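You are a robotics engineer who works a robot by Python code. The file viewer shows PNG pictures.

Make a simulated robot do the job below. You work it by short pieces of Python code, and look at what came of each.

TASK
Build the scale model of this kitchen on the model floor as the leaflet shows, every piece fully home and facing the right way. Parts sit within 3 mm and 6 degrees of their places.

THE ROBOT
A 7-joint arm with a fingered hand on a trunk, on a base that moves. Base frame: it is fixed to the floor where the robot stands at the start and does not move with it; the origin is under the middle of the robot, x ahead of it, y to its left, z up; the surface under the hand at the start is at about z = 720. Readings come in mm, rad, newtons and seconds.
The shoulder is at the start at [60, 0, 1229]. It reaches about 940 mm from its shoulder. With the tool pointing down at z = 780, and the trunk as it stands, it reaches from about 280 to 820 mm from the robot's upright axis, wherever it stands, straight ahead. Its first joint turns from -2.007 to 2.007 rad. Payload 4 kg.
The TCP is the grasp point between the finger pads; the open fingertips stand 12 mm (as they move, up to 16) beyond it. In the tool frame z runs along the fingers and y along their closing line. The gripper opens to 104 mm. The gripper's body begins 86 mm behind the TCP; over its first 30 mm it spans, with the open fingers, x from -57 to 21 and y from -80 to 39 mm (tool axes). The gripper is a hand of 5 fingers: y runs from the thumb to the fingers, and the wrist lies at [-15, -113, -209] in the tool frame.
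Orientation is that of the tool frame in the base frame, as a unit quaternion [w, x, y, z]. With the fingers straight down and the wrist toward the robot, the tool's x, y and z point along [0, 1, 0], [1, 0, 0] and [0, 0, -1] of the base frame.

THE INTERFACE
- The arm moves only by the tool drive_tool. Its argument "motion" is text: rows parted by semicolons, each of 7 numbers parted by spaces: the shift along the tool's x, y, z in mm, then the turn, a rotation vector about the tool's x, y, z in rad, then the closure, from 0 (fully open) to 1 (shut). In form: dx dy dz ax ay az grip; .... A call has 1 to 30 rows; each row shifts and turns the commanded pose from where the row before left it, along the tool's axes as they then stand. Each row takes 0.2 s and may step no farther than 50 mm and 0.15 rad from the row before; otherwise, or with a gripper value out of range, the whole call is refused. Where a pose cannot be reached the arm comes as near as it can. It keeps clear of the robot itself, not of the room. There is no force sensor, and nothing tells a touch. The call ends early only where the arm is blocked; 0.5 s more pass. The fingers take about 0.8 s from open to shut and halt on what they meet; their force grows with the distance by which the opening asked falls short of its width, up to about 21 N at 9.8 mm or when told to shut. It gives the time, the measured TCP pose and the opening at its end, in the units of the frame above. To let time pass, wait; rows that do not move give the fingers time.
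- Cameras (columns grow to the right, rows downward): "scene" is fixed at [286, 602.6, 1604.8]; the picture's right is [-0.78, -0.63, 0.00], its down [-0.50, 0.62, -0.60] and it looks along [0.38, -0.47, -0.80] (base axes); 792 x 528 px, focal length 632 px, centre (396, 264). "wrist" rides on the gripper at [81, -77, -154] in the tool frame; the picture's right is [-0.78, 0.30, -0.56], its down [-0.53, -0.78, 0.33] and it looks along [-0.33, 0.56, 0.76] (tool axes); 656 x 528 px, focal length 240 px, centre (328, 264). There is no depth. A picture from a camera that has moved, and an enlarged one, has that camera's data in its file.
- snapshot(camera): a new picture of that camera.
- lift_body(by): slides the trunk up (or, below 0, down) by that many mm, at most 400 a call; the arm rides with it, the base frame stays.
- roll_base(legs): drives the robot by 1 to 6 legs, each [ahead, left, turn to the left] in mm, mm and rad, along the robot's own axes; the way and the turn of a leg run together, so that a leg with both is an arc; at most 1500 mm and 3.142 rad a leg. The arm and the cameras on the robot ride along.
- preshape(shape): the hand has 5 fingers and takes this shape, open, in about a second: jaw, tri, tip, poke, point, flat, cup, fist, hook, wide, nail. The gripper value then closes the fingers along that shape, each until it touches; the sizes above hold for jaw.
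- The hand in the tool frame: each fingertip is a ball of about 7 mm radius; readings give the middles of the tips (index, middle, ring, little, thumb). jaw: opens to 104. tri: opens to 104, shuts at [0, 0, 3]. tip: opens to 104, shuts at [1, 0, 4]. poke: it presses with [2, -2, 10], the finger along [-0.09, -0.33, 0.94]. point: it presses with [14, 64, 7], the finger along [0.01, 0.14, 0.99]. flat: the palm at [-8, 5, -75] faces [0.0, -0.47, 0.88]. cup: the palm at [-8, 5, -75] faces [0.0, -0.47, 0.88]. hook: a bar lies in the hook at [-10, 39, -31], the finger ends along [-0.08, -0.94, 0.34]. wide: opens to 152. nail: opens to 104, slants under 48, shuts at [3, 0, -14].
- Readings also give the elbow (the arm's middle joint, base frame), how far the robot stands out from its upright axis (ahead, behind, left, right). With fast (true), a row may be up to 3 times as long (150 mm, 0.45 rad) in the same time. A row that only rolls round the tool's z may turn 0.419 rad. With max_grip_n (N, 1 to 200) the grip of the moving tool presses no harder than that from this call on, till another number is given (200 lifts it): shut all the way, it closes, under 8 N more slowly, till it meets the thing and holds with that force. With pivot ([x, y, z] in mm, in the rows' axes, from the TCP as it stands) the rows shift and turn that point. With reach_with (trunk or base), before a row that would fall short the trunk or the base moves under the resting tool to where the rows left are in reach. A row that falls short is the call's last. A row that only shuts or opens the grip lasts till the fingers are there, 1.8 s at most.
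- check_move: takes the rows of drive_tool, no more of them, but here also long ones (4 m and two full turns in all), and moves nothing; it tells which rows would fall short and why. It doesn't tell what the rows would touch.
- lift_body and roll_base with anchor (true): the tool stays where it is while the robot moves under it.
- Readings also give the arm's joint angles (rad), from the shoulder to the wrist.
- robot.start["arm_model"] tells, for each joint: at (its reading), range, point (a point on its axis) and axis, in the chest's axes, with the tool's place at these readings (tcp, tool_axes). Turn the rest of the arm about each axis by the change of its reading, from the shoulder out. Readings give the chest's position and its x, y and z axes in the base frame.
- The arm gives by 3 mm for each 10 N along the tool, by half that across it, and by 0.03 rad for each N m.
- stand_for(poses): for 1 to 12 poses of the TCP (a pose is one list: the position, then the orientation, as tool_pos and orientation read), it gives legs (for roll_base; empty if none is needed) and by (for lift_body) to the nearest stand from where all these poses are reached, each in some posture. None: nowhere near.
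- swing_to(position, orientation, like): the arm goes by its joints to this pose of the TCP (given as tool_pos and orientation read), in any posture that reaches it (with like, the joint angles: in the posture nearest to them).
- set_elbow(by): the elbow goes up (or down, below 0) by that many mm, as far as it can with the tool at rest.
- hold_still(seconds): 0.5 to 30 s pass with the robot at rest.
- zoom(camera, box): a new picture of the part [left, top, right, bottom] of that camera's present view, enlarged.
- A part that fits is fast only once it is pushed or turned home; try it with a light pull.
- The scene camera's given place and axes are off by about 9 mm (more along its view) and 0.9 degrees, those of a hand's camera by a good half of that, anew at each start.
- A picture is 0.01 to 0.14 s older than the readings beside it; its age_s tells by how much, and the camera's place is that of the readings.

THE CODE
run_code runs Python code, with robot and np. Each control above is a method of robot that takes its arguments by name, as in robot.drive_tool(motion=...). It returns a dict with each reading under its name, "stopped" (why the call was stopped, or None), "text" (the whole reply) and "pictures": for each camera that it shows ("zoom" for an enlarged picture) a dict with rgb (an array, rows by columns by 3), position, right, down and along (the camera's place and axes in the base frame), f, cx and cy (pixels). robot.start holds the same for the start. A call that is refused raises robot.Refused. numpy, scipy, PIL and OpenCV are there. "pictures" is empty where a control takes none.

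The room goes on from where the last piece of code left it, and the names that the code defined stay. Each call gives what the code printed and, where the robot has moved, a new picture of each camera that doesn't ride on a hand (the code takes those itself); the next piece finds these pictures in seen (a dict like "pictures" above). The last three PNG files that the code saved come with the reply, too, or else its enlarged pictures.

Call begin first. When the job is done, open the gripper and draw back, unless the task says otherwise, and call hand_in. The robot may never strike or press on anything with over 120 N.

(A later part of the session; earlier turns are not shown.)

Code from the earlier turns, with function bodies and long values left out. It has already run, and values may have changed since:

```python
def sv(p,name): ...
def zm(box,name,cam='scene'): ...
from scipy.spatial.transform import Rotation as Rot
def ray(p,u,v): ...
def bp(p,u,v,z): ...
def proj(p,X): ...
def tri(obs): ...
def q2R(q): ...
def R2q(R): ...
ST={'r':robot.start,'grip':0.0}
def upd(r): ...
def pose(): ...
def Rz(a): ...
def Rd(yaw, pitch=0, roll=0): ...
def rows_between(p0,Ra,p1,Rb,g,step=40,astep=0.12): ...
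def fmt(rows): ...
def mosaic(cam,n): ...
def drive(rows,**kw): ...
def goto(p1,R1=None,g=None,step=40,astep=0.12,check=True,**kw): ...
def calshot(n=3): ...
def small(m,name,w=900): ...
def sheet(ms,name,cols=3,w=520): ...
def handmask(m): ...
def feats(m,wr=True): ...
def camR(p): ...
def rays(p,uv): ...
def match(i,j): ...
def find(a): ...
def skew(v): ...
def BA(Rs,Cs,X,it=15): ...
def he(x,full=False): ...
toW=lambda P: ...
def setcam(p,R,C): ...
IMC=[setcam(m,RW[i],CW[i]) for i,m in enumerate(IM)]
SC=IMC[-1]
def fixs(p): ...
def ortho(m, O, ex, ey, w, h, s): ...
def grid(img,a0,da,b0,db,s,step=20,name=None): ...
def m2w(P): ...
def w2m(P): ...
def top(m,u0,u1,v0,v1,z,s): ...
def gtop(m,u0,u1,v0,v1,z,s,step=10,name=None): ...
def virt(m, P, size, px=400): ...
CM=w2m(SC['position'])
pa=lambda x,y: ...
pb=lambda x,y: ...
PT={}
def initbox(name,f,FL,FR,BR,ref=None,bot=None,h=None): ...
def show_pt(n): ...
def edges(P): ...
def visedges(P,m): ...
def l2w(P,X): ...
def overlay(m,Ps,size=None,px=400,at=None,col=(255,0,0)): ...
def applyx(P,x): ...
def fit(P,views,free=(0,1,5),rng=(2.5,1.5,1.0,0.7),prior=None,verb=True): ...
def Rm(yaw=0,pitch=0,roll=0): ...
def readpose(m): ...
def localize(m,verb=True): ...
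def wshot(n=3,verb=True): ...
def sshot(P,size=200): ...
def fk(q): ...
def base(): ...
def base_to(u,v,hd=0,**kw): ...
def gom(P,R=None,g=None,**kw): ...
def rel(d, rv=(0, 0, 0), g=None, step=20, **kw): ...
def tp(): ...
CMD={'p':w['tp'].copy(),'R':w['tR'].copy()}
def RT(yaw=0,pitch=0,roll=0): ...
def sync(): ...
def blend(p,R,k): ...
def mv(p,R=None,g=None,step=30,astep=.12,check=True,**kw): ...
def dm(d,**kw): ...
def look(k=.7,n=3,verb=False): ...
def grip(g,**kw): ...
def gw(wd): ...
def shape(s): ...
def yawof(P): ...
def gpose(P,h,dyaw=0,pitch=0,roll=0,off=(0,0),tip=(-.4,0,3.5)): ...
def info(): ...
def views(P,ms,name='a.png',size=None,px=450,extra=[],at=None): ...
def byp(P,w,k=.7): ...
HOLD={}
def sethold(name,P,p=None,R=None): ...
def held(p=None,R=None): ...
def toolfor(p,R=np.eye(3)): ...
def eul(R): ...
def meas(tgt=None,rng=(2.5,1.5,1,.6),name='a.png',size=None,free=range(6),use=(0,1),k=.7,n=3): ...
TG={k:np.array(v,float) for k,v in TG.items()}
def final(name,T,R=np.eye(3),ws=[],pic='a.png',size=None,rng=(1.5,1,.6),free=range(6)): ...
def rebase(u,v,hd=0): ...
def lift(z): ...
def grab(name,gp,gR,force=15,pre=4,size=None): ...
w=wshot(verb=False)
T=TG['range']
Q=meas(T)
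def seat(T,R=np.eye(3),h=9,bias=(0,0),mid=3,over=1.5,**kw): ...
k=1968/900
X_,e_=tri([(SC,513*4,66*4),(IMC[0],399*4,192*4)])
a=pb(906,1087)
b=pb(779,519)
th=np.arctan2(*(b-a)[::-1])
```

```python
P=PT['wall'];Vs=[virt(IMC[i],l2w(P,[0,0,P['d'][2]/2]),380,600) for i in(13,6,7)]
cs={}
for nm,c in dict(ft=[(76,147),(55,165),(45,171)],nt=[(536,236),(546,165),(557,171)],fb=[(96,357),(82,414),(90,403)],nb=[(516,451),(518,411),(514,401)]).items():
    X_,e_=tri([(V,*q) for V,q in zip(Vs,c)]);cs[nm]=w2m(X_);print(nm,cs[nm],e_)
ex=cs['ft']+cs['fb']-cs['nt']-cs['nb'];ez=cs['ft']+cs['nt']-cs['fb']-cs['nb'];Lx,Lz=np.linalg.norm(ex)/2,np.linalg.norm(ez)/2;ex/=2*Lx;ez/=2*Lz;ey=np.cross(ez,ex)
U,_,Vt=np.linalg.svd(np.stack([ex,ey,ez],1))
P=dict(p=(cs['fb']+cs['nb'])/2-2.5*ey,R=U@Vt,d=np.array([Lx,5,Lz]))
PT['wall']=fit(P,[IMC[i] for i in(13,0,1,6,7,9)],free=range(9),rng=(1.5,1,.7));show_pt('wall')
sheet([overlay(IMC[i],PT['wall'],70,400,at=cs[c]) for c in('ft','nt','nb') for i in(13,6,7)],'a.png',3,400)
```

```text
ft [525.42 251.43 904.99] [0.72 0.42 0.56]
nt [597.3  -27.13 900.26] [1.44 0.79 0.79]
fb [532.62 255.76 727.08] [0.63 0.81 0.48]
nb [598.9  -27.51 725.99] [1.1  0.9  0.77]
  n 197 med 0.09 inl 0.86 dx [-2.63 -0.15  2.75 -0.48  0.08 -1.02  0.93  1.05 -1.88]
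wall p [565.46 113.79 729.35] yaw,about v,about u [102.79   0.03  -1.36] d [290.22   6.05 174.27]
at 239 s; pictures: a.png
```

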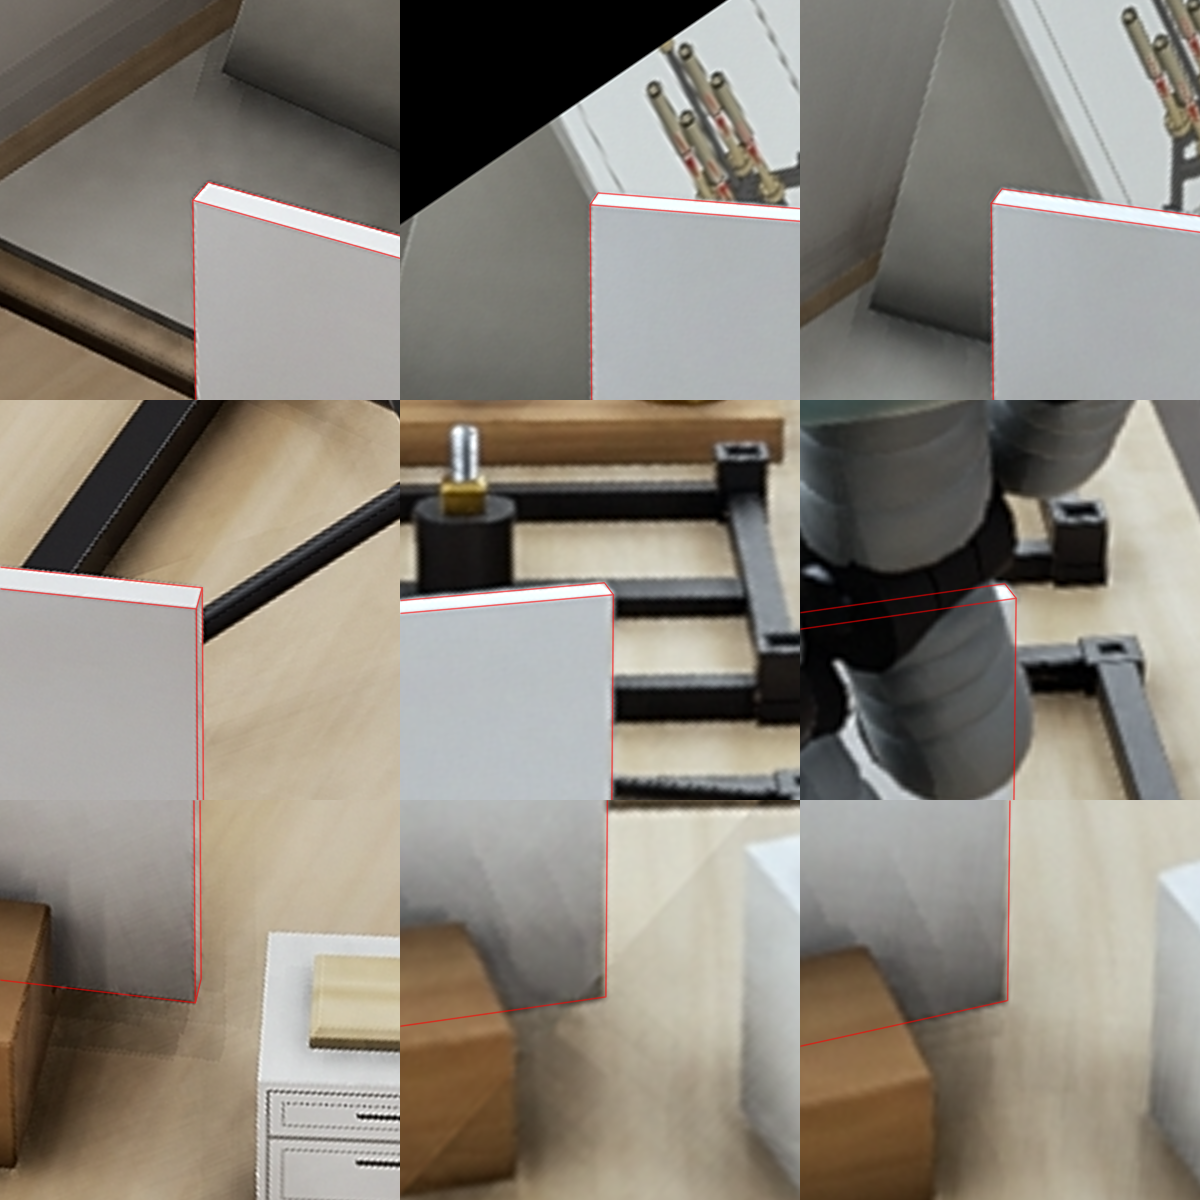

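```python
rebase(150,-450)
Ph=np.array([60,-60,1000.]);a=CM-Ph;a/=np.linalg.norm(a)
yw=np.degrees(np.arctan2(-a[1],-a[0]));rl=np.degrees(np.arcsin(a[2]));Rp=RT(yw,0,rl);print(yw,rl,Rp[:,0]@a)
mv(Ph,Rp,g=gw(58));info()
def prof(ax,name=None,s=3,x0=0):
    p,R=pose();m=sshot(w2m(p+R@[0,-40,-90]),330)
    if ax==0: return grid(ortho(m,p+R@[x0,-150,-200],R[:,1],R[:,2],230,220,s),-150,1,-200,1,s,20,name)
    return grid(ortho(m,p+R@[120,x0,-200],-R[:,0],R[:,2],230,220,s),120,-1,-200,1,s,20,name)
PR=[prof(0)];grip(gw(20));PR.append(prof(0));shape('tip');grip(gw(30));PR.append(prof(0));shape('nail');grip(gw(40));PR.append(prof(0));shape('tri');grip(gw(58))
sheet(PR,'a.png',2,690)
```

```text
base [ 143.7 -453.4    0.1]
46.28694774181218 53.17108857716381 0.9999999999999998
tp [ 59.51 -59.02 999.4 ] q [1.07, 1.211, 0.991, 1.887, 0.091, 0.831, -0.866] elbow [ 429.59 -237.94 1322.4 ] chest z 1199.7 w 56.9
  width 19.0 [[7.7, 16.0, 3.4], [-8.8, 16.7, 3.5], [-0.4, -17.6, 2.4]]
  width 27.7 [[0.5, 19.1, 3.8], [-7.5, -4.5, -47.5], [0.3, -21.5, 3.5]]
  width 40.4 [[1.7, 26.1, -13.9], [-9.3, -4.5, -46.8], [1.1, -27.0, -15.5]]
  width 59.3 [[9.2, 35.4, 3.9], [-9.4, 36.6, 3.6], [-0.5, -37.9, 2.8]]
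at 254 s; pictures: scene, a.png
```

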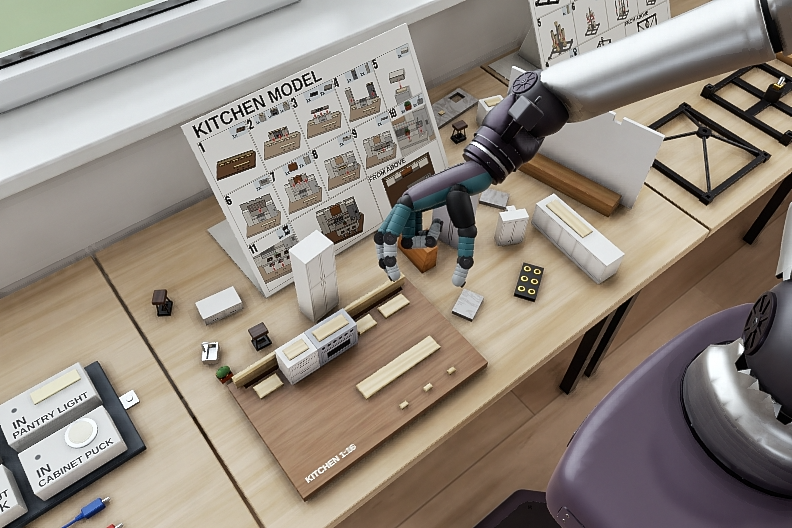

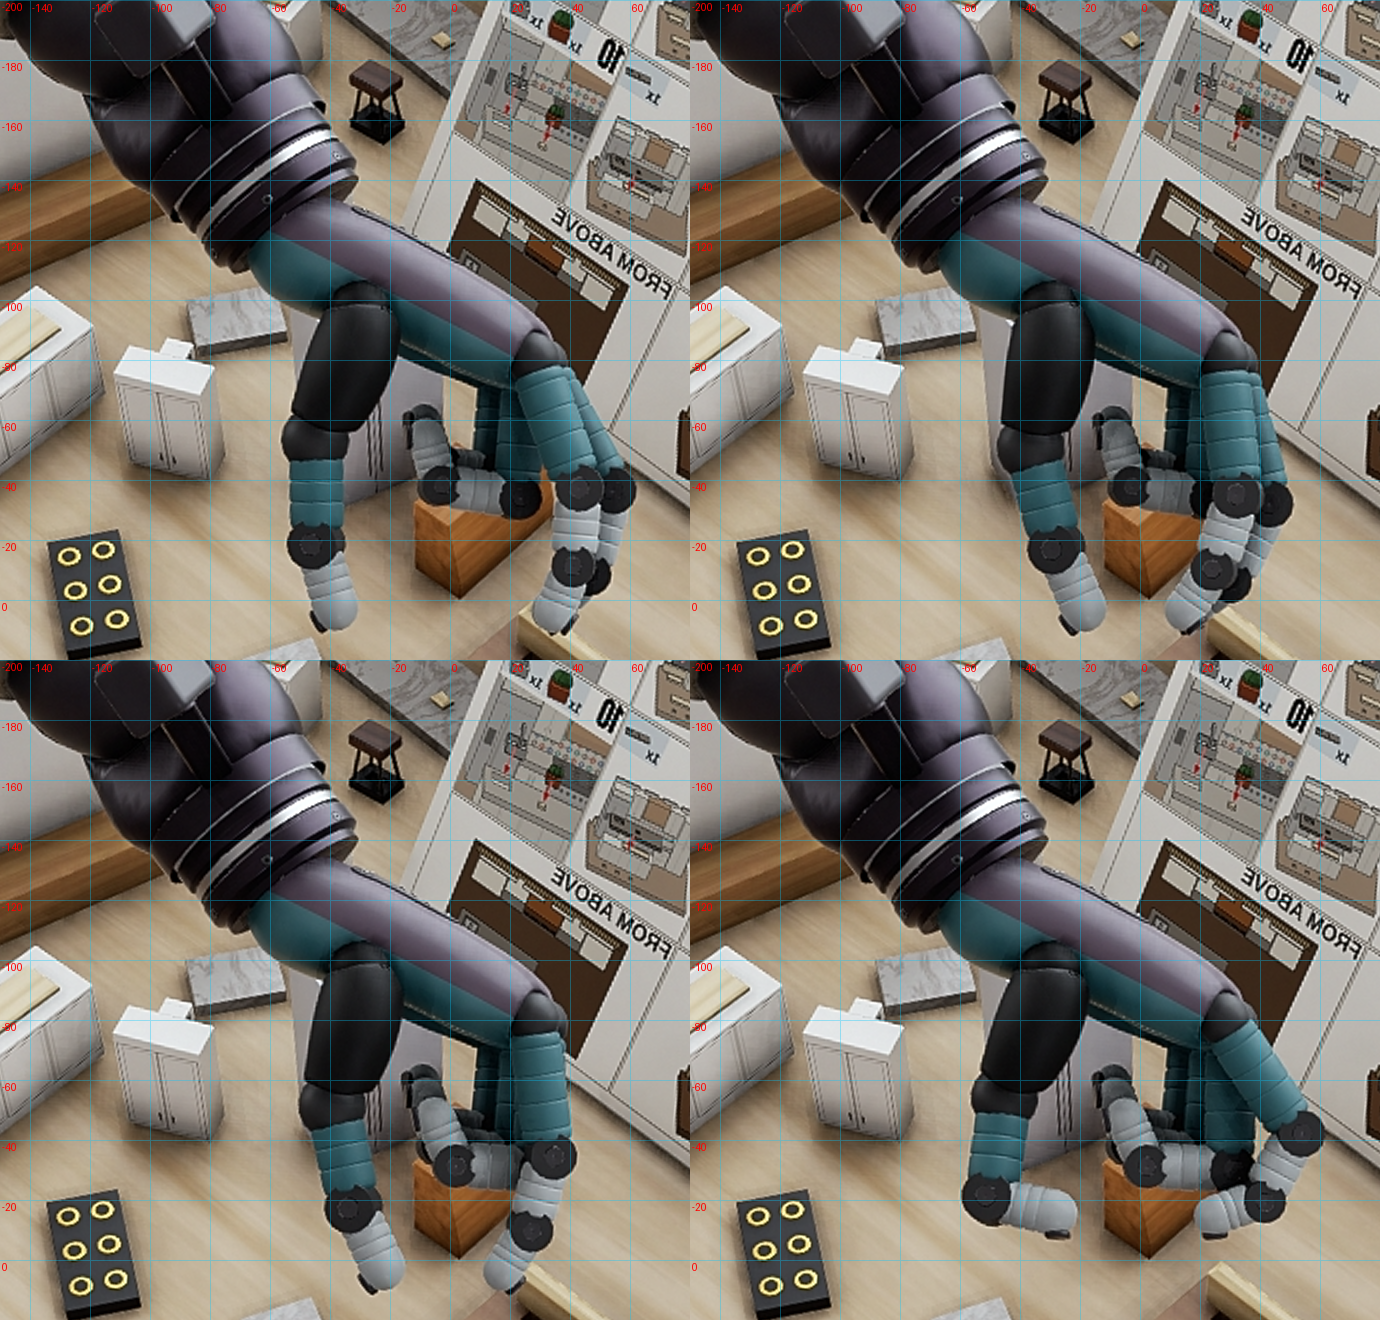

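```python
def chain(pts,rs):
    out=[]
    for a,b,r0,r1 in zip(pts[:-1],pts[1:],rs[:-1],rs[1:]):
        a,b=np.array(a,float),np.array(b,float);n=int(np.linalg.norm(b-a)/5)+2
        out+=[np.r_[a+t*(b-a),r0+t*(r1-r0)] for t in np.linspace(0,1,n)]
    return out
def hand(wd,sh='tri'):
    t=(wd-20)/38;L=lambda a,b:a+t*(b-a);H={}
    H['thumb']=chain([(0,-wd/2-7.5,3),(1,L(-30,-47),-17.5),(3,L(-37,-45),-52),(6,-30,-85)],[7.5,9.5,11,17])
    xi=0 if sh=='tip' else 7.6
    H['index']=chain([(xi,wd/2+7,3.5),(xi+1,L(24,40),-10.5),(xi+2,L(32,43),-36),(12,29,-82)],[7.5,8.5,9.5,11])
    H['middle']=chain([(-9.3,wd/2+7.5,3.7),(-9.3,L(30,46),-6.5),(-9,L(43,54),-35),(-8,32,-80)],[7.5,8.5,9.5,11]) if sh!='tip' else chain([(-8,32,-80),(-8,31,-30),(-8.5,4,-31),(-8.5,-4.7,-47)],[11,9,8.5,7.5])
    if sh=='jaw':
        H['ring']=chain([(-28,wd/2+8,1),(-28,L(28,44),-9),(-27,L(38,50),-35),(-27,27,-80)],[7.5,8.5,9.5,11]);H['little']=chain([(-43,wd/2+9,-12),(-44,L(32,42),-45),(-45,18,-83)],[7.5,9,10])
    else:
        H['ring']=chain([(-27,27,-80),(-26,24,-34),(-25,-3,-37),(-25,-7,-55)],[10,8.5,8.5,7.5]);H['little']=chain([(-45,18,-83),(-42,15,-45),(-38,-5,-45),(-36,-8,-62)],[10,8,8,7])
    H['palm']=sum([chain([(x,22,-85),(x*.7-4.5,-50,-116)],[14,18]) for x in(-44,-30,-15,-2,10)],[])
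    H['flange']=chain([(-15,-58,-135),(-15,-71,-153),(-15,-90,-178),(-15,-113,-209)],[33,37,43,50])
    H['cam']=chain([(-15,-80,-165),(60,-86,-170),(84,-83,-162)],[14,14,24])
    return {k:np.array(v) for k,v in H.items()}
def box(p,d,yaw=0,tilt=0): return dict(p=np.array(p,float),d=np.array(d,float),R=Rz(np.radians(yaw))@Rot.from_rotvec([np.radians(tilt),0,0]).as_matrix())
OB=dict(table=box([300,175,690],[2400,604,30]),floor=box([0,0,720],[329,204,18]),rail=box([0,94,738],[310,12.5,26]),sill=box([300,549,920],[2400,200,32]),roomwall=box([300,528,600],[2400,100,330]),
 leaf=box([171,220,720],[422,6,304],2,-30),leafbase=box([168,312,720],[422,192,5],2),leaf2=box([908,275,720],[422,6,304],0,-30),holder=box([565.5,114,720],[240,66,30],102.8))
PT['hood']=box([213,133,720],[69,30,42],-92);PT['itop']=box([497,397,720],[176,56,8.5],5)
PT['stool1']=box([-175,293,720],[26,20,42],55);PT['stool2']=box([-83,146,720],[26,20,42],-2);PT['stool3']=box([477,315,720],[26,20,42],-4)
PT['sink']=box([-157,172,720],[28,22,35],55);PT['plant']=box([-157,127,720],[20,16,28],0)
def sdf(B,X):
    out=None
    for o,d in [((0,0,0),B['d'])]+B.get('x',[]):
        d=np.array(d,float);q=np.abs((X-B['p'])@B['R']-np.array(o)-[0,0,d[2]/2])-d/2;s=np.linalg.norm(np.maximum(q,0),axis=1)+np.minimum(q.max(1),0)
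        out=s if out is None else np.minimum(out,s)
    return out
def clear(p,R,wd,sh='tri',skip=(),lim=15,carry=False):
    H=hand(wd,sh);res=[]
    H={k:(v[:,:3]@R.T+p,v[:,3]) for k,v in H.items()}
    if carry:
        Q=held(p,R);E=edges(Q);X=np.array([A+t*(B-A) for A,B,_,_ in E for t in np.linspace(0,1,int(np.linalg.norm(B-A)/6)+2)])@Q['R'].T+Q['p'];H['HELD']=(X,0);skip=tuple(skip)+(HOLD['name'],)
    for n,B in {**OB,**PT}.items():
        if n in skip: continue
        d,k=min(((sdf(B,X)-r).min(),k) for k,(X,r) in H.items())
        if d<lim: res.append((round(float(d),1),n,k))
    return sorted(res)
def pathclear(way,wd,sh='tri',skip=(),lim=15,carry=False,start=None):
    p0,R0_=start or (CMD['p'],CMD['R'])
    for i,(p1,R1) in enumerate(way):
        p1=np.array(p1,float);R1=R0_ if R1 is None else R1;rv=Rot.from_matrix(R0_.T@R1).as_rotvec();n=int(max(np.linalg.norm(p1-p0)/8,np.linalg.norm(rv)*25))+2;best={}
        for t in np.linspace(0,1,n):
            for d,o,k in clear(p0+t*(p1-p0),R0_@Rot.from_rotvec(rv*t).as_matrix(),wd,sh,skip,lim,carry):
                if o not in best or d<best[o][0]: best[o]=(d,o,k)
        if best: print('  leg',i,sorted(best.values()))
        p0,R0_=p1,R1
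for pit,rol in((0,20),(0,25),(5,20),(8,20),(8,25),(10,15),(0,30)):
    gp,gR=gpose(PT['doors'],42,pitch=pit,roll=rol);P2=box(TG['doors'],PT['doors']['d']);g2=gpose(P2,42,pitch=pit,roll=rol)
    print(pit,rol,'wrist',gp+gR@[-15,-113,-209],clear(gp,gR,52,lim=25),'| place',clear(*g2,46,lim=20))
```

```text
0 20 wrist [613.   180.05 956.69] [(7.5, 'doors', 'index'), (14.8, 'wall', 'thumb')] | place [(5.3, 'rail', 'middle'), (15.2, 'range', 'index'), (19.4, 'pantry', 'middle')]
0 25 wrist [628.95 175.29 948.42] [(7.5, 'doors', 'index'), (15.9, 'wall', 'thumb')] | place [(4.6, 'rail', 'middle'), (15.4, 'range', 'index')]
5 20 wrist [617.97 196.72 965.8 ] [(7.6, 'doors', 'middle'), (16.4, 'wall', 'thumb')] | place [(2.6, 'rail', 'middle'), (15.3, 'range', 'index'), (17.5, 'pantry', 'index')]
8 20 wrist [621.06 207.07 970.52] [(7.2, 'doors', 'middle'), (17.5, 'wall', 'thumb')] | place [(1.1, 'rail', 'middle'), (15.2, 'range', 'index'), (15.6, 'pantry', 'index')]
8 25 wrist [636.67 201.21 962.33] [(7.1, 'doors', 'middle'), (18.4, 'wall', 'thumb')] | place [(0.4, 'rail', 'middle'), (15.5, 'range', 'index'), (16.6, 'pantry', 'index')]
10 15 wrist [606.91 220.16 980.04] [(7.1, 'doors', 'middle'), (17.3, 'wall', 'thumb')] | place [(0.7, 'rail', 'middle'), (13.8, 'pantry', 'middle'), (14.9, 'range', 'index')]
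0 30 wrist [644.14 170.76 938.73] [(7.5, 'doors', 'index'), (17.1, 'wall', 'thumb')] | place [(3.9, 'rail', 'middle'), (15.7, 'range', 'index')]
at 254 s; pictures: none, as the robot has not moved
```

```python
mv([150,-40,1020],RT(0,0,20));rebase(480,-435);lift(1150)
gp,gR=gpose(PT['doors'],42,roll=20)
way=[(gp+[0,-40,230],gR),(gp+[0,4,170],gR),(gp+[0,2,70],gR)];pathclear(way+[(gp,gR)],54,lim=25)
for p_,R_ in way: mv(p_,R_,g=gw(54))
w=look(verb=True);info();byp(PT['doors'],w)
sv(sshot(gp+[0,0,60],300),'a.png');small(w,'b.png')
```

```text
base [ 489.  -438.8    0.3]
  leg 2 [(16.7, 'wall', 'thumb')]
  leg 3 [(8.5, 'doors', 'index'), (14.1, 'wall', 'thumb')]
  loc n 0 inl 0 corr [0. 0. 0. 0. 0. 0.]
tp [564.86 314.38 837.4 ] q [0.412, 1.223, 0.337, 1.176, 0.257, 0.117, -0.241] elbow [ 620.08  -76.12 1273.1 ] chest z 1152.0 w 54.0
  n 35 med 0.03 inl 0.89 dx [-0.52 -1.13  1.34]
at 266 s; pictures: scene, a.png, b.png
```

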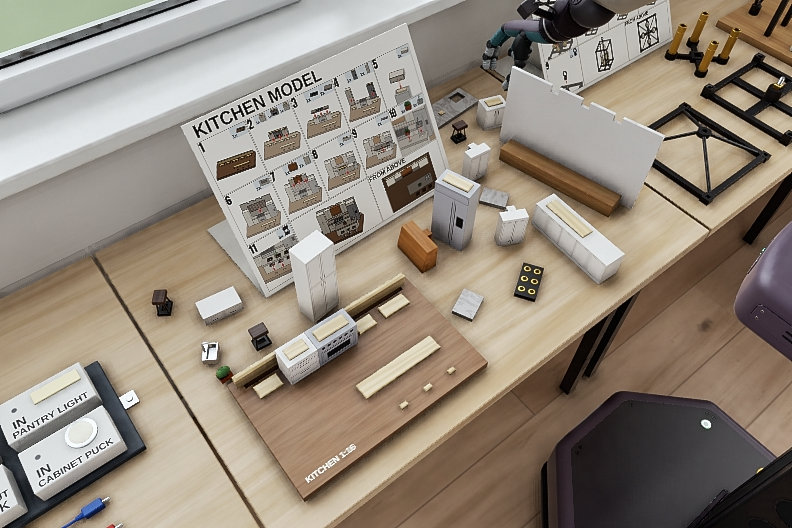

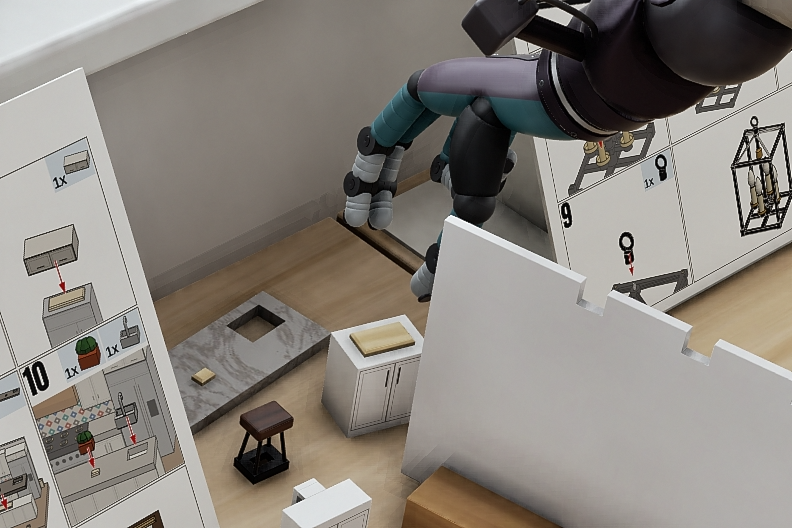

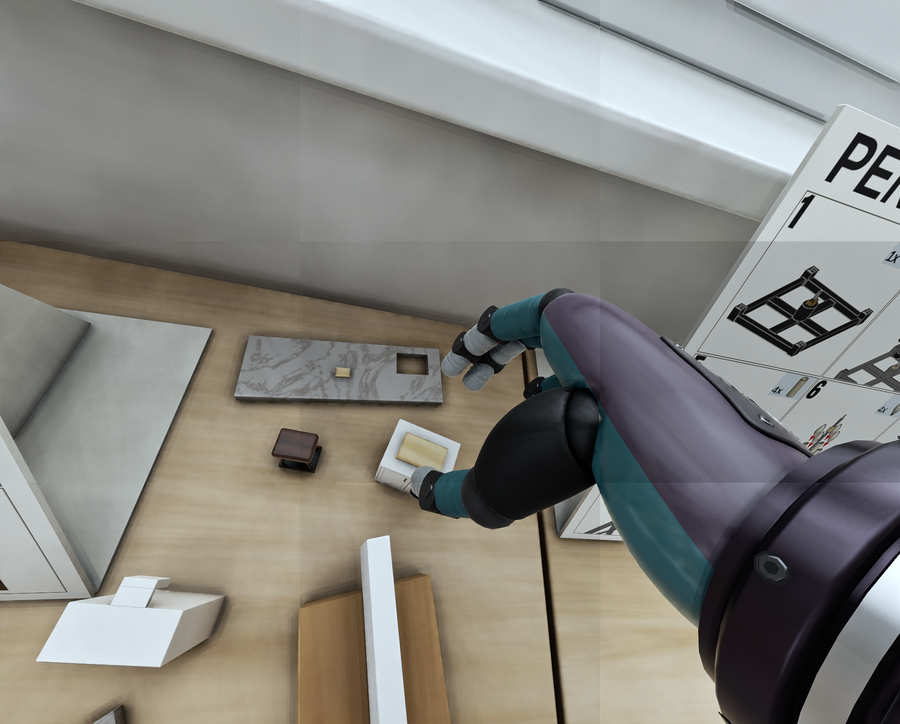

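```python
XV={'back_right':w}
grab('doors',gp,gR)
XV['back_right2']=wshot(4,verb=False)
pathclear([(gp+[0,5,60],None),(gp+[0,8,200],None)],36,carry=True,lim=20)
dm([0,0,10],step=5);dm([0,5,50]);dm([0,3,150]);w=wshot(verb=False);Q=fit(held(w['tp'],w['tR']),[w],free=range(6));print(eul(Q['R']));sethold('doors',Q,w['tp'],w['tR']);views(Q,[w],'b.png',140)
```

```text
n 33 med 0.06 inl 0.91 dx [ 0.38 -1.17  0.36]
  off [-1.    0.06  4.76]
  width 28.5 [[9.2, 22.1, 3.6], [-8.9, 21.8, 3.5], [-0.1, -23.4, 3.1]]
  n 34 med 0.05 inl 0.82 dx [ 0.31  0.15 -0.69  0.67]
  leg 0 [(-0.2, 'table', 'HELD')]
  n 32 med 0.02 inl 0.97 dx [ 0.15 -0.38  0.15 -1.   -0.26 -0.47]
[ -1.06  -0.44 -16.41]
at 274 s; pictures: scene, a.png, b.png
```

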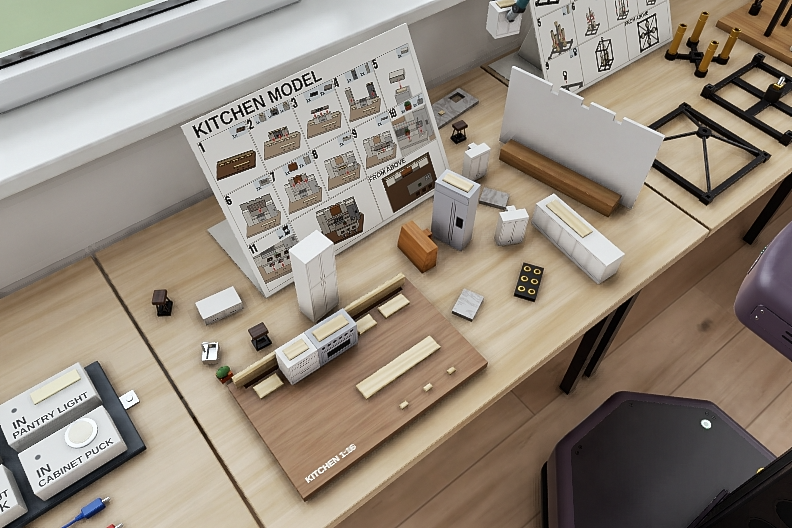

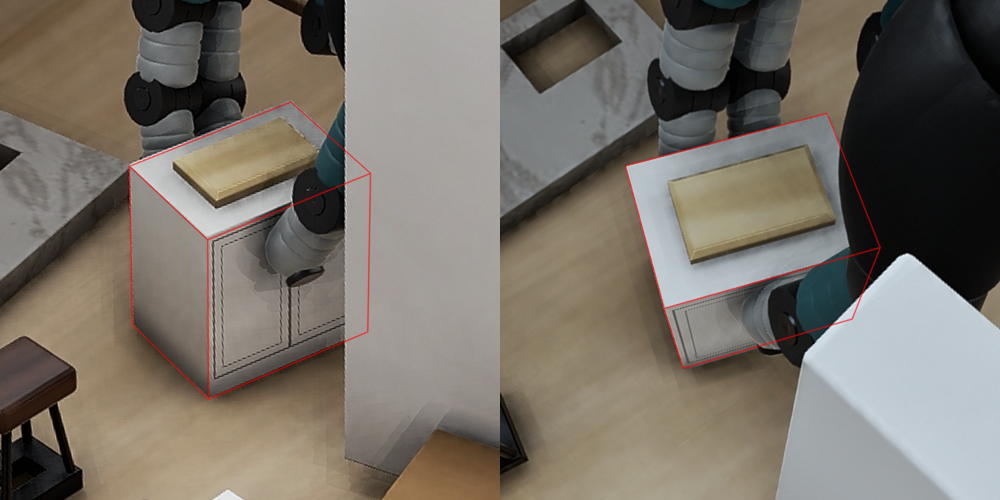

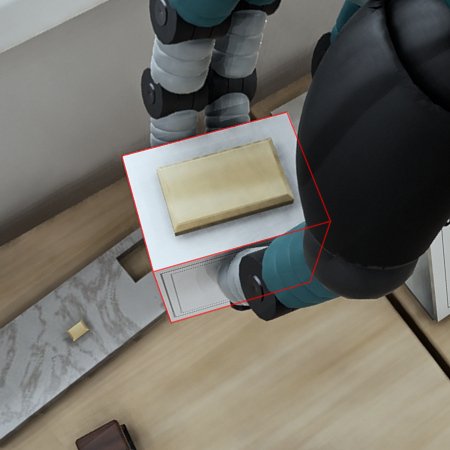

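```python
for n in('drawers','range'): final(n,TG[n],pic=None,free=(0,1,5))
def go(way,wd=36,carry=False,sh='tri',lim=12,g=None,**kw):
    pathclear(way,wd,sh,lim=lim,carry=carry)
    for p_,R_ in way: mv(p_,R_,g=g,**kw)
go([([540,280,1000],None),([430,-20,1000],RT(0,0,20))],carry=True);lift(1220);rebase(220,-450)
T=TG['doors'];go([toolfor(T+[15,-40,110]),toolfor(T+[8,-3,70])],carry=True);Q=meas(T,name=None)
go([toolfor(T+[4,0,40]),toolfor(T+[3,0,12])],carry=True,step=15);info();Q=meas(T)
```

```text
n 57 med 0.06 inl 0.93 dx [ 0.31 -0.32 -0.3 ]
drawers err [ 0.31 -0.32  0.  ] rot [ 0.   0.  -0.3]
  n 55 med 0.10 inl 0.78 dx [-0.19 -0.25 -0.89]
range err [-0.19 -0.25  0.  ] rot [ 0.    0.   -0.89]
base [ 218.2 -447.2   -0.3]
  n 81 med 0.04 inl 0.95 dx [ 0.01 -0.1   0.48  0.47  0.82  0.49]
  part [ 62.35  59.51 809.7 ] rot [0.44 0.83 0.61] err [ 7.   -3.34 71.7 ]
  leg 0 [(5.1, 'range', 'HELD')]
  leg 1 [(4.1, 'range', 'HELD'), (6.9, 'rail', 'HELD')]
tp [ 58.23  63.64 796.  ] q [0.419, 1.449, 0.648, 1.883, 0.117, -0.682, -0.489] elbow [ 357.86  -69.31 1262.  ] chest z 1218.6 w 28.5
  n 76 med 0.04 inl 0.96 dx [-0.53 -0.08  0.22 -0.25  0.12 -0.37]
  part [ 57.5   63.05 751.32] rot [-0.08  0.52 -0.27] err [ 2.15  0.2  13.32]
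at 287 s; pictures: scene, a.png
```

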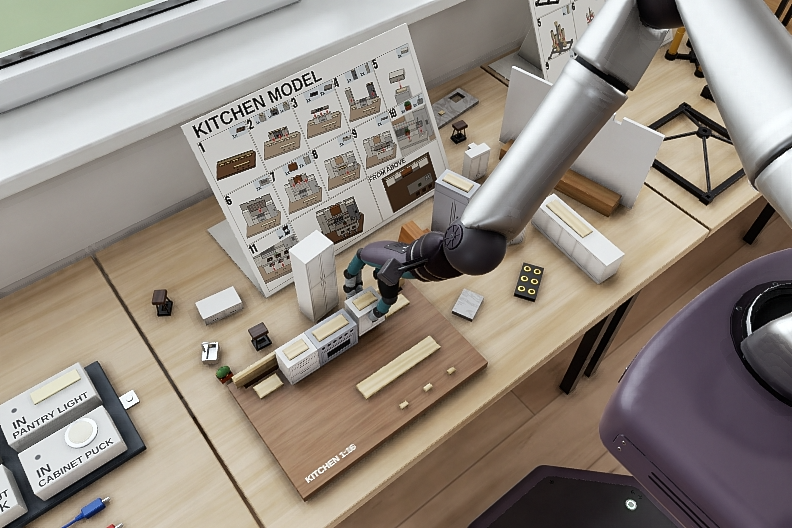

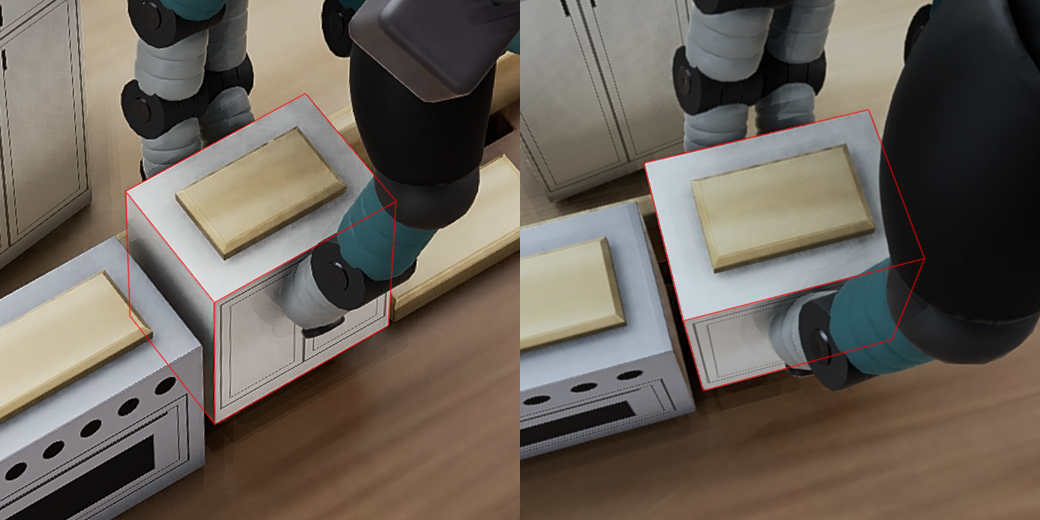

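```python
def release(wd,up=30,back=(0,-20,70)):
    dm([0,0,.6]);grip(gw(wd));dm([0,0,up],step=8);dm(back)
ok=seat(T,bias=(.4,0));print(ok)
if ok:
    release(48);mv([170,-70,900],RT(0));w=look();XV['step2']=w
    for n in('drawers','range','doors'): final(n,TG[n],ws=[w],pic=None)
    s=sshot([0,63,790],220);gtop([s,w,w],-110,100,30,100,794.5,6,10,'b.png')
```

```text
n 76 med 0.03 inl 0.91 dx [ 0.03 -0.06  0.08  0.01 -0.04 -0.02]
  part [ 55.89  63.02 747.44] rot [-0.01 -0.26 -0.29] err [0.54 0.17 9.44]
  n 87 med 0.04 inl 0.95 dx [-0.31 -0.25  0.04 -0.45  0.75 -0.18]
  part [ 55.4   62.77 740.86] rot [-0.62  0.76 -0.06] err [ 0.05 -0.08  2.86]
  n 74 med 0.03 inl 0.95 dx [ 0.14 -0.16  0.39  0.17 -0.52  0.07]
  part [ 55.24  62.78 738.02] rot [-0.44  0.27  0.1 ] err [-0.11 -0.07  0.02]
  give [-0.    0.59  1.09]
True
  width 48.0 [[8.5, 31.4, 3.7], [-8.7, 30.4, 4.0], [0.2, -32.4, 3.6]]
  n 102 med 0.08 inl 0.99 dx [ 0.31 -0.35  0.05 -0.3   0.01 -0.07]
drawers err [ 0.31 -0.48  0.05] rot [-0.3   0.01 -0.07]
  n 109 med 0.03 inl 0.89 dx [-0.12 -0.34 -0.05 -0.37  0.13 -0.04]
range err [-0.18 -0.51 -0.05] rot [-0.37  0.13 -0.04]
  n 106 med 0.06 inl 0.92 dx [ 0.25  0.05  0.14 -0.3  -0.19 -0.17]
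doors err [ 0.34 -0.09  0.14] rot [-0.3  -0.19 -0.17]
at 297 s; pictures: scene, a.png, b.png
```

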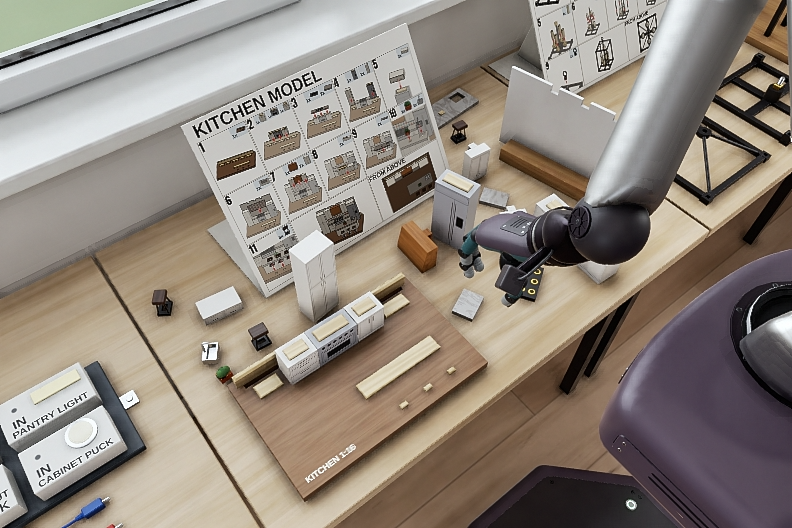

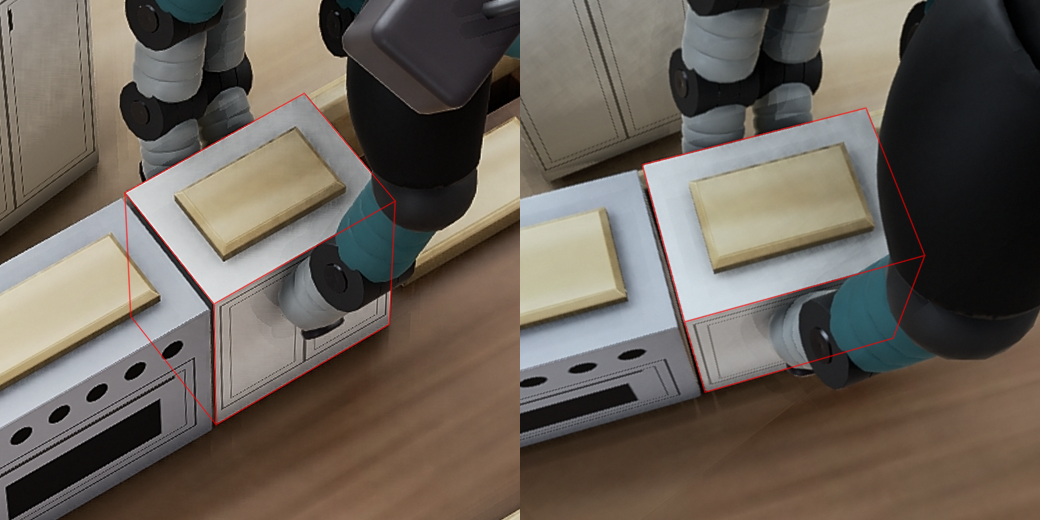

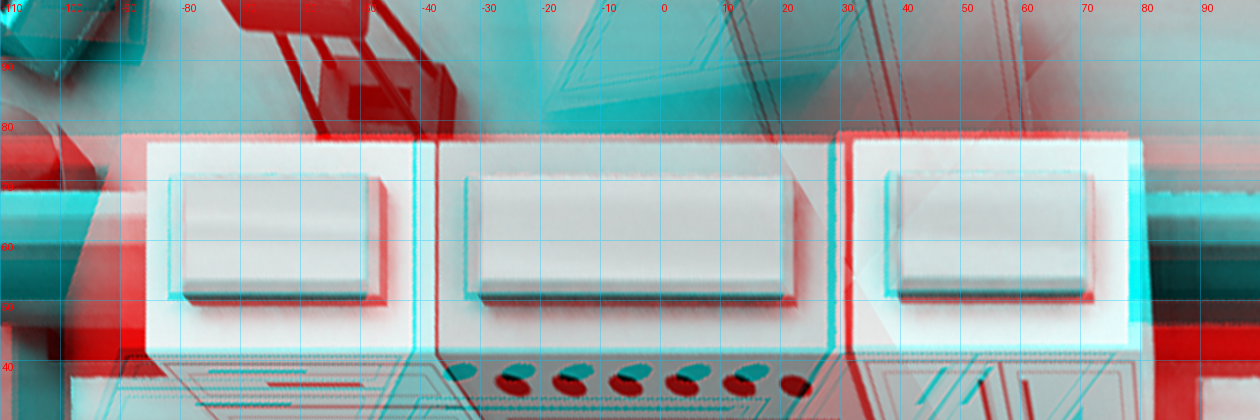

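```python
gtop([s,w,w],-110,100,35,90,792.5,6,10,'a.png')
ims=[]
for n in('top1','top2','cook'):
    for i in(13,1,7,9): ims.append(virt(IMC[i],l2w(PT[n],[0,0,4]),90,360)['rgb'])
sheet(ims,'b.png',4,360)
zm([292,100,342,134],'c.png');
```

```text
at 297 s; pictures: a.png, b.png, c.png
```

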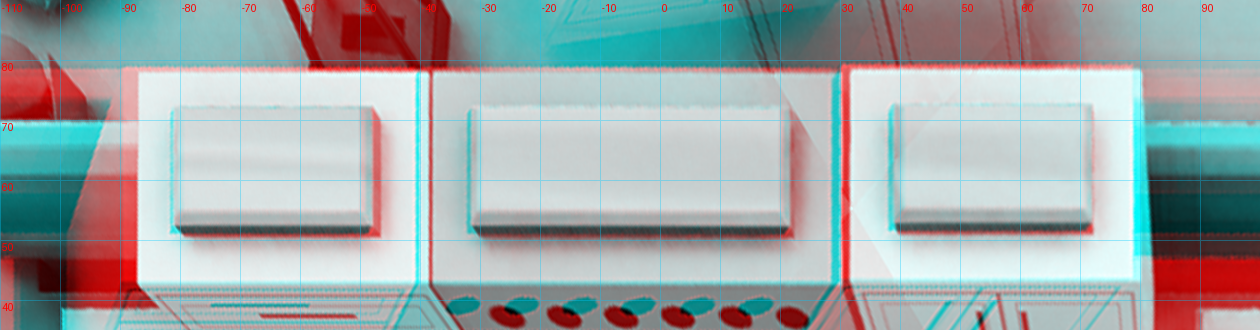

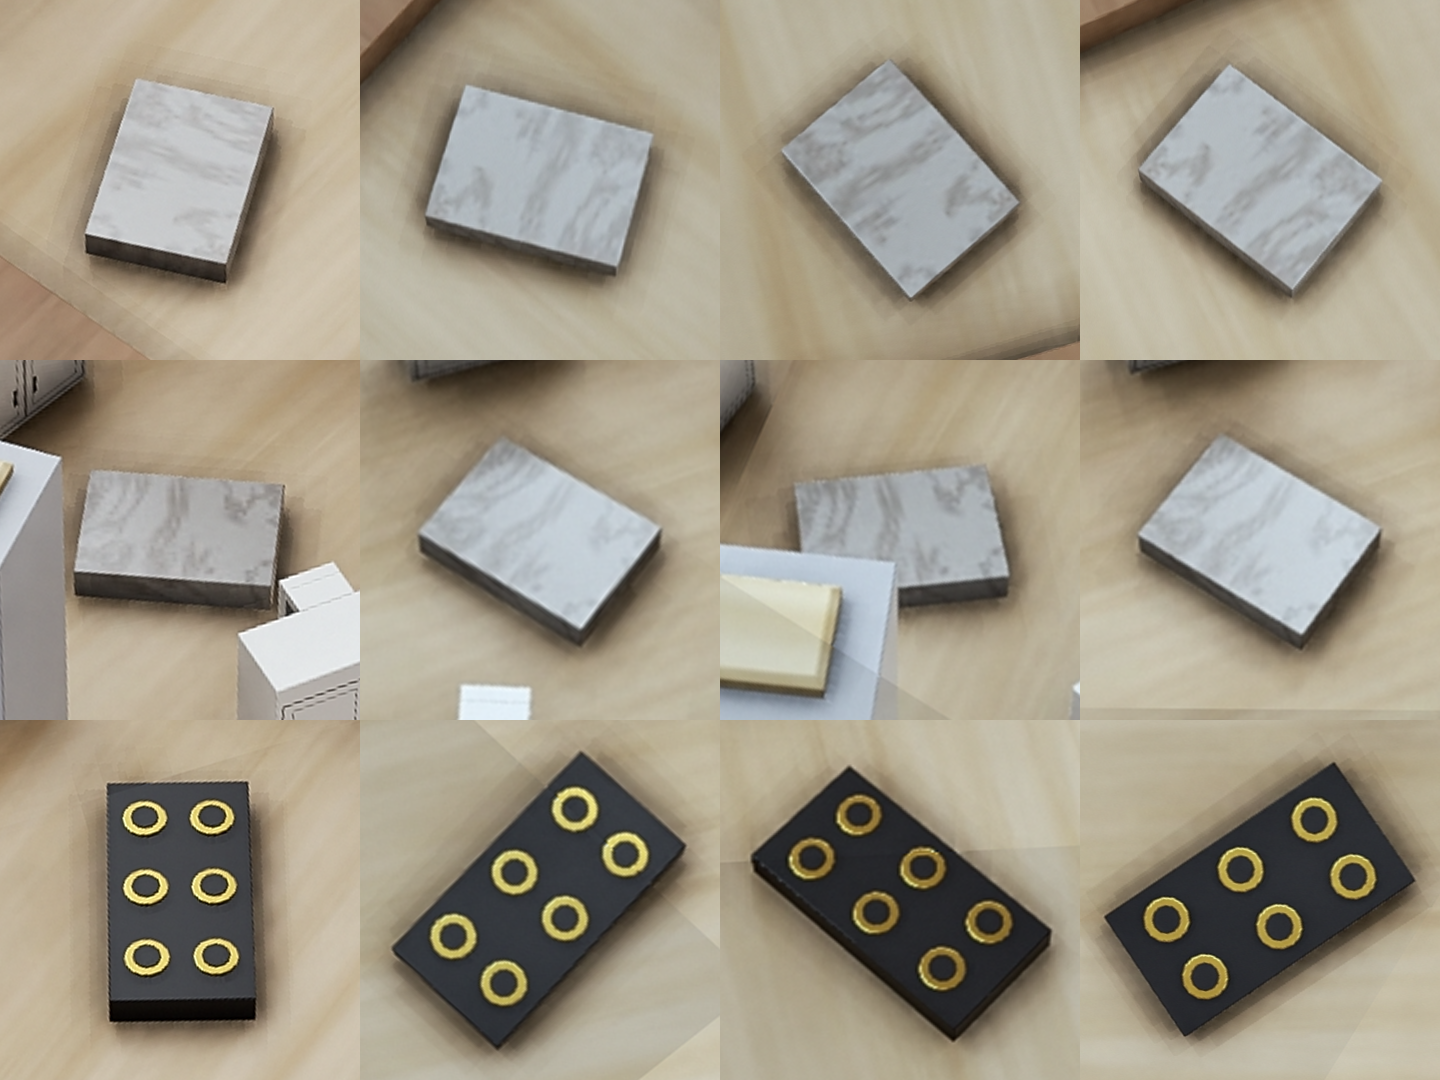

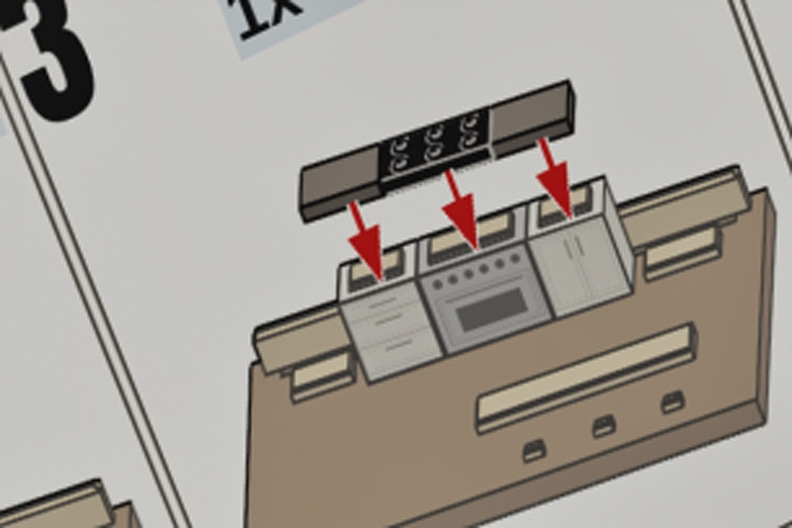

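```python
for n in('drawers','range','doors'): PT[n]['x']=[((0,0,51.5),(PT[n]['d'][0]-16,22,4.3))]
gp,gR=gpose(PT['top1'],7.6);print(gp,clear(gp,gR,52))
go([(gp+[0,0,90],gR)],52,g=gw(52));look();info()
grab('top1',gp,gR,force=8,size=100)
dm([0,0,8],step=4);dm([0,0,20],step=8);print(ST['r']['gripper_width']);Q=meas(name='b.png',size=100)
```

```text
[216.85  -1.04 731.1 ] [(-0.1, 'table', 'middle'), (7.5, 'top1', 'index')]
tp [215.47   0.05 820.6 ] q [0.667, 1.176, 0.452, 2.103, -0.243, -0.489, -0.763] elbow [ 414.64 -134.86 1348.2 ] chest z 1214.6 w 50.9
  n 37 med 0.10 inl 1.00 dx [ 0.02  0.32 -0.5 ]
  off [-0.1  -0.85  4.73]
  width 31.9 [[9.2, 20.7, 4.4], [-8.5, 21.2, 3.8], [-0.6, -25.4, 2.8]]
  n 31 med 0.10 inl 0.97 dx [ 0.85 -0.64 -0.51  1.48]
30.8
  n 65 med 0.07 inl 0.88 dx [-0.15 -0.69  0.79 -0.91  0.31 -0.26]
  part [218.64  -2.71 747.67] rot [-0.79  0.51 25.93]
at 305 s; pictures: scene, a.png, b.png
```

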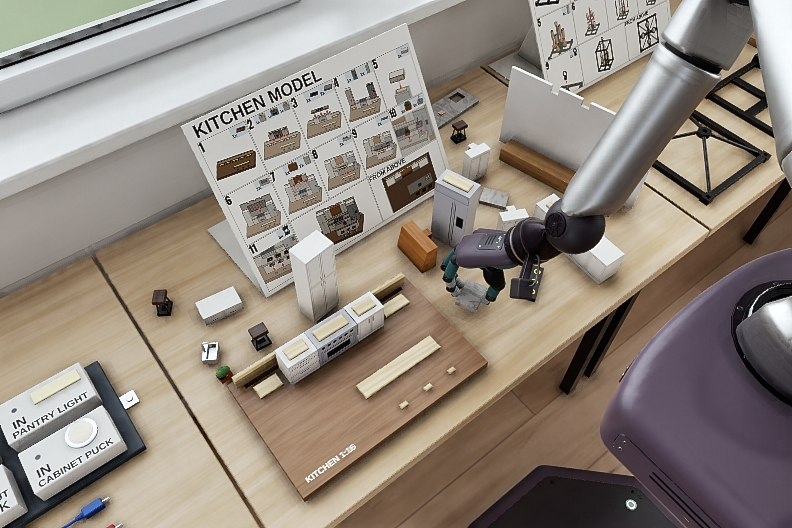

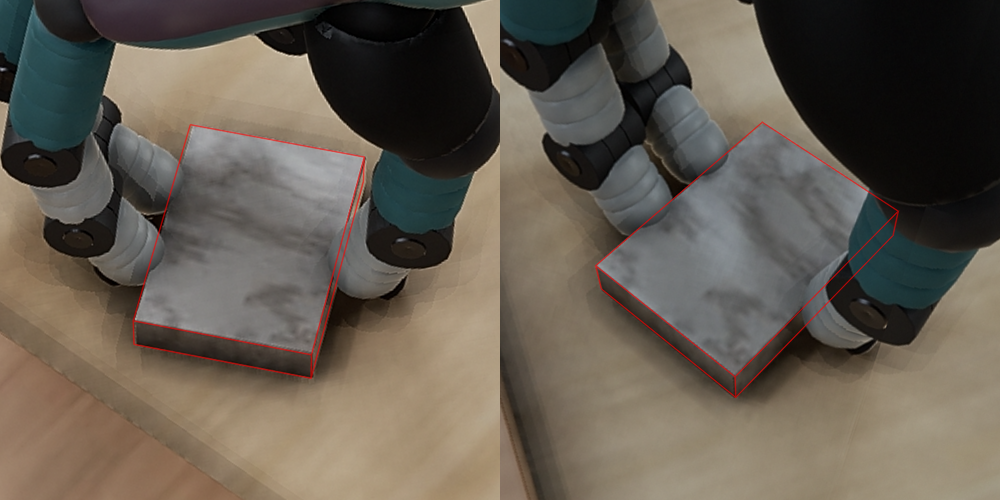

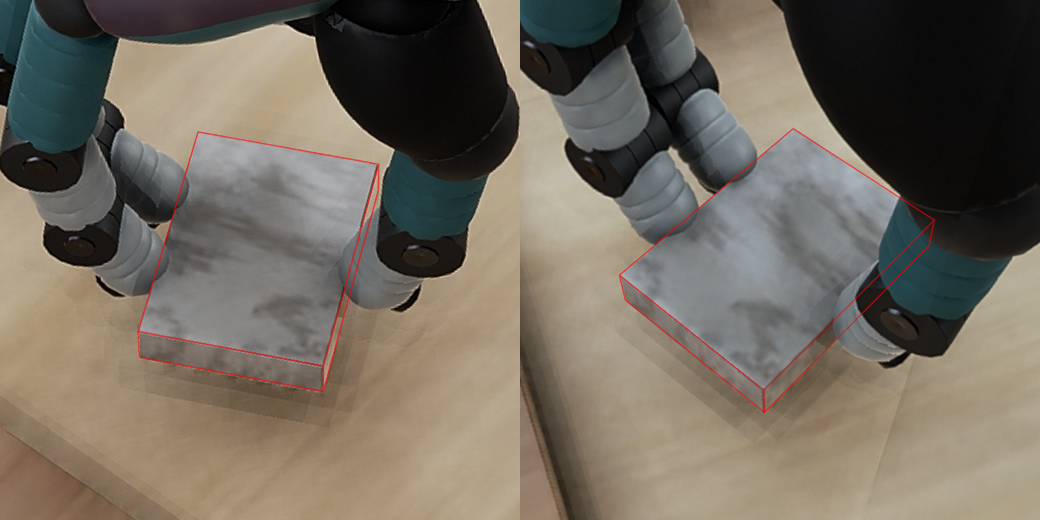

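```python
T=np.r_[PT['drawers']['p'][:2]+[0,.1],789.5];TG['top1']=T
dm([0,0,70]);go([toolfor(T+[60,-60,60]),toolfor(T+[0,0,40]),toolfor(T+[0,0,14])],carry=True,step=20);info()
Q=meas(T,name=None)
ok=seat(T,h=6.5,mid=2,over=1.2,size=100);print(ok)
```

```text
leg 2 [(11.8, 'drawers', 'HELD')]
tp [-66.07  64.02 814.7 ] q [-0.209, 1.302, 0.599, 1.674, 0.967, -0.883, -0.838] elbow [ 147.89  -55.98 1311.6 ] chest z 1217.3 w 30.1
  n 56 med 0.08 inl 0.84 dx [-0.19  0.32 -0.14 -1.11 -1.6  -0.07]
  part [-65.22  62.96 803.45] rot [-0.83 -1.39 -0.37] err [-0.69  0.49 13.95]
  n 55 med 0.07 inl 0.85 dx [ 0.    0.03 -0.09 -0.03  0.21  0.06]
  part [-64.44  62.73 796.05] rot [-0.09 -0.14  0.2 ] err [0.1  0.26 6.55]
  n 52 med 0.07 inl 0.79 dx [-0.31 -0.06 -0.36  0.1   1.08 -1.46]
  part [-65.05  62.39 791.47] rot [ 0.03  1.04 -1.37] err [-0.51 -0.08  1.97]
  n 58 med 0.07 inl 0.81 dx [ 0.14 -0.11  0.66 -1.12 -1.46 -0.21]
  part [-65.12  62.56 790.24] rot [-1.07 -0.43 -1.57] err [-0.58  0.09  0.74]
  give [-0.44  0.34  1.63]
False
at 315 s; pictures: scene, a.png
```

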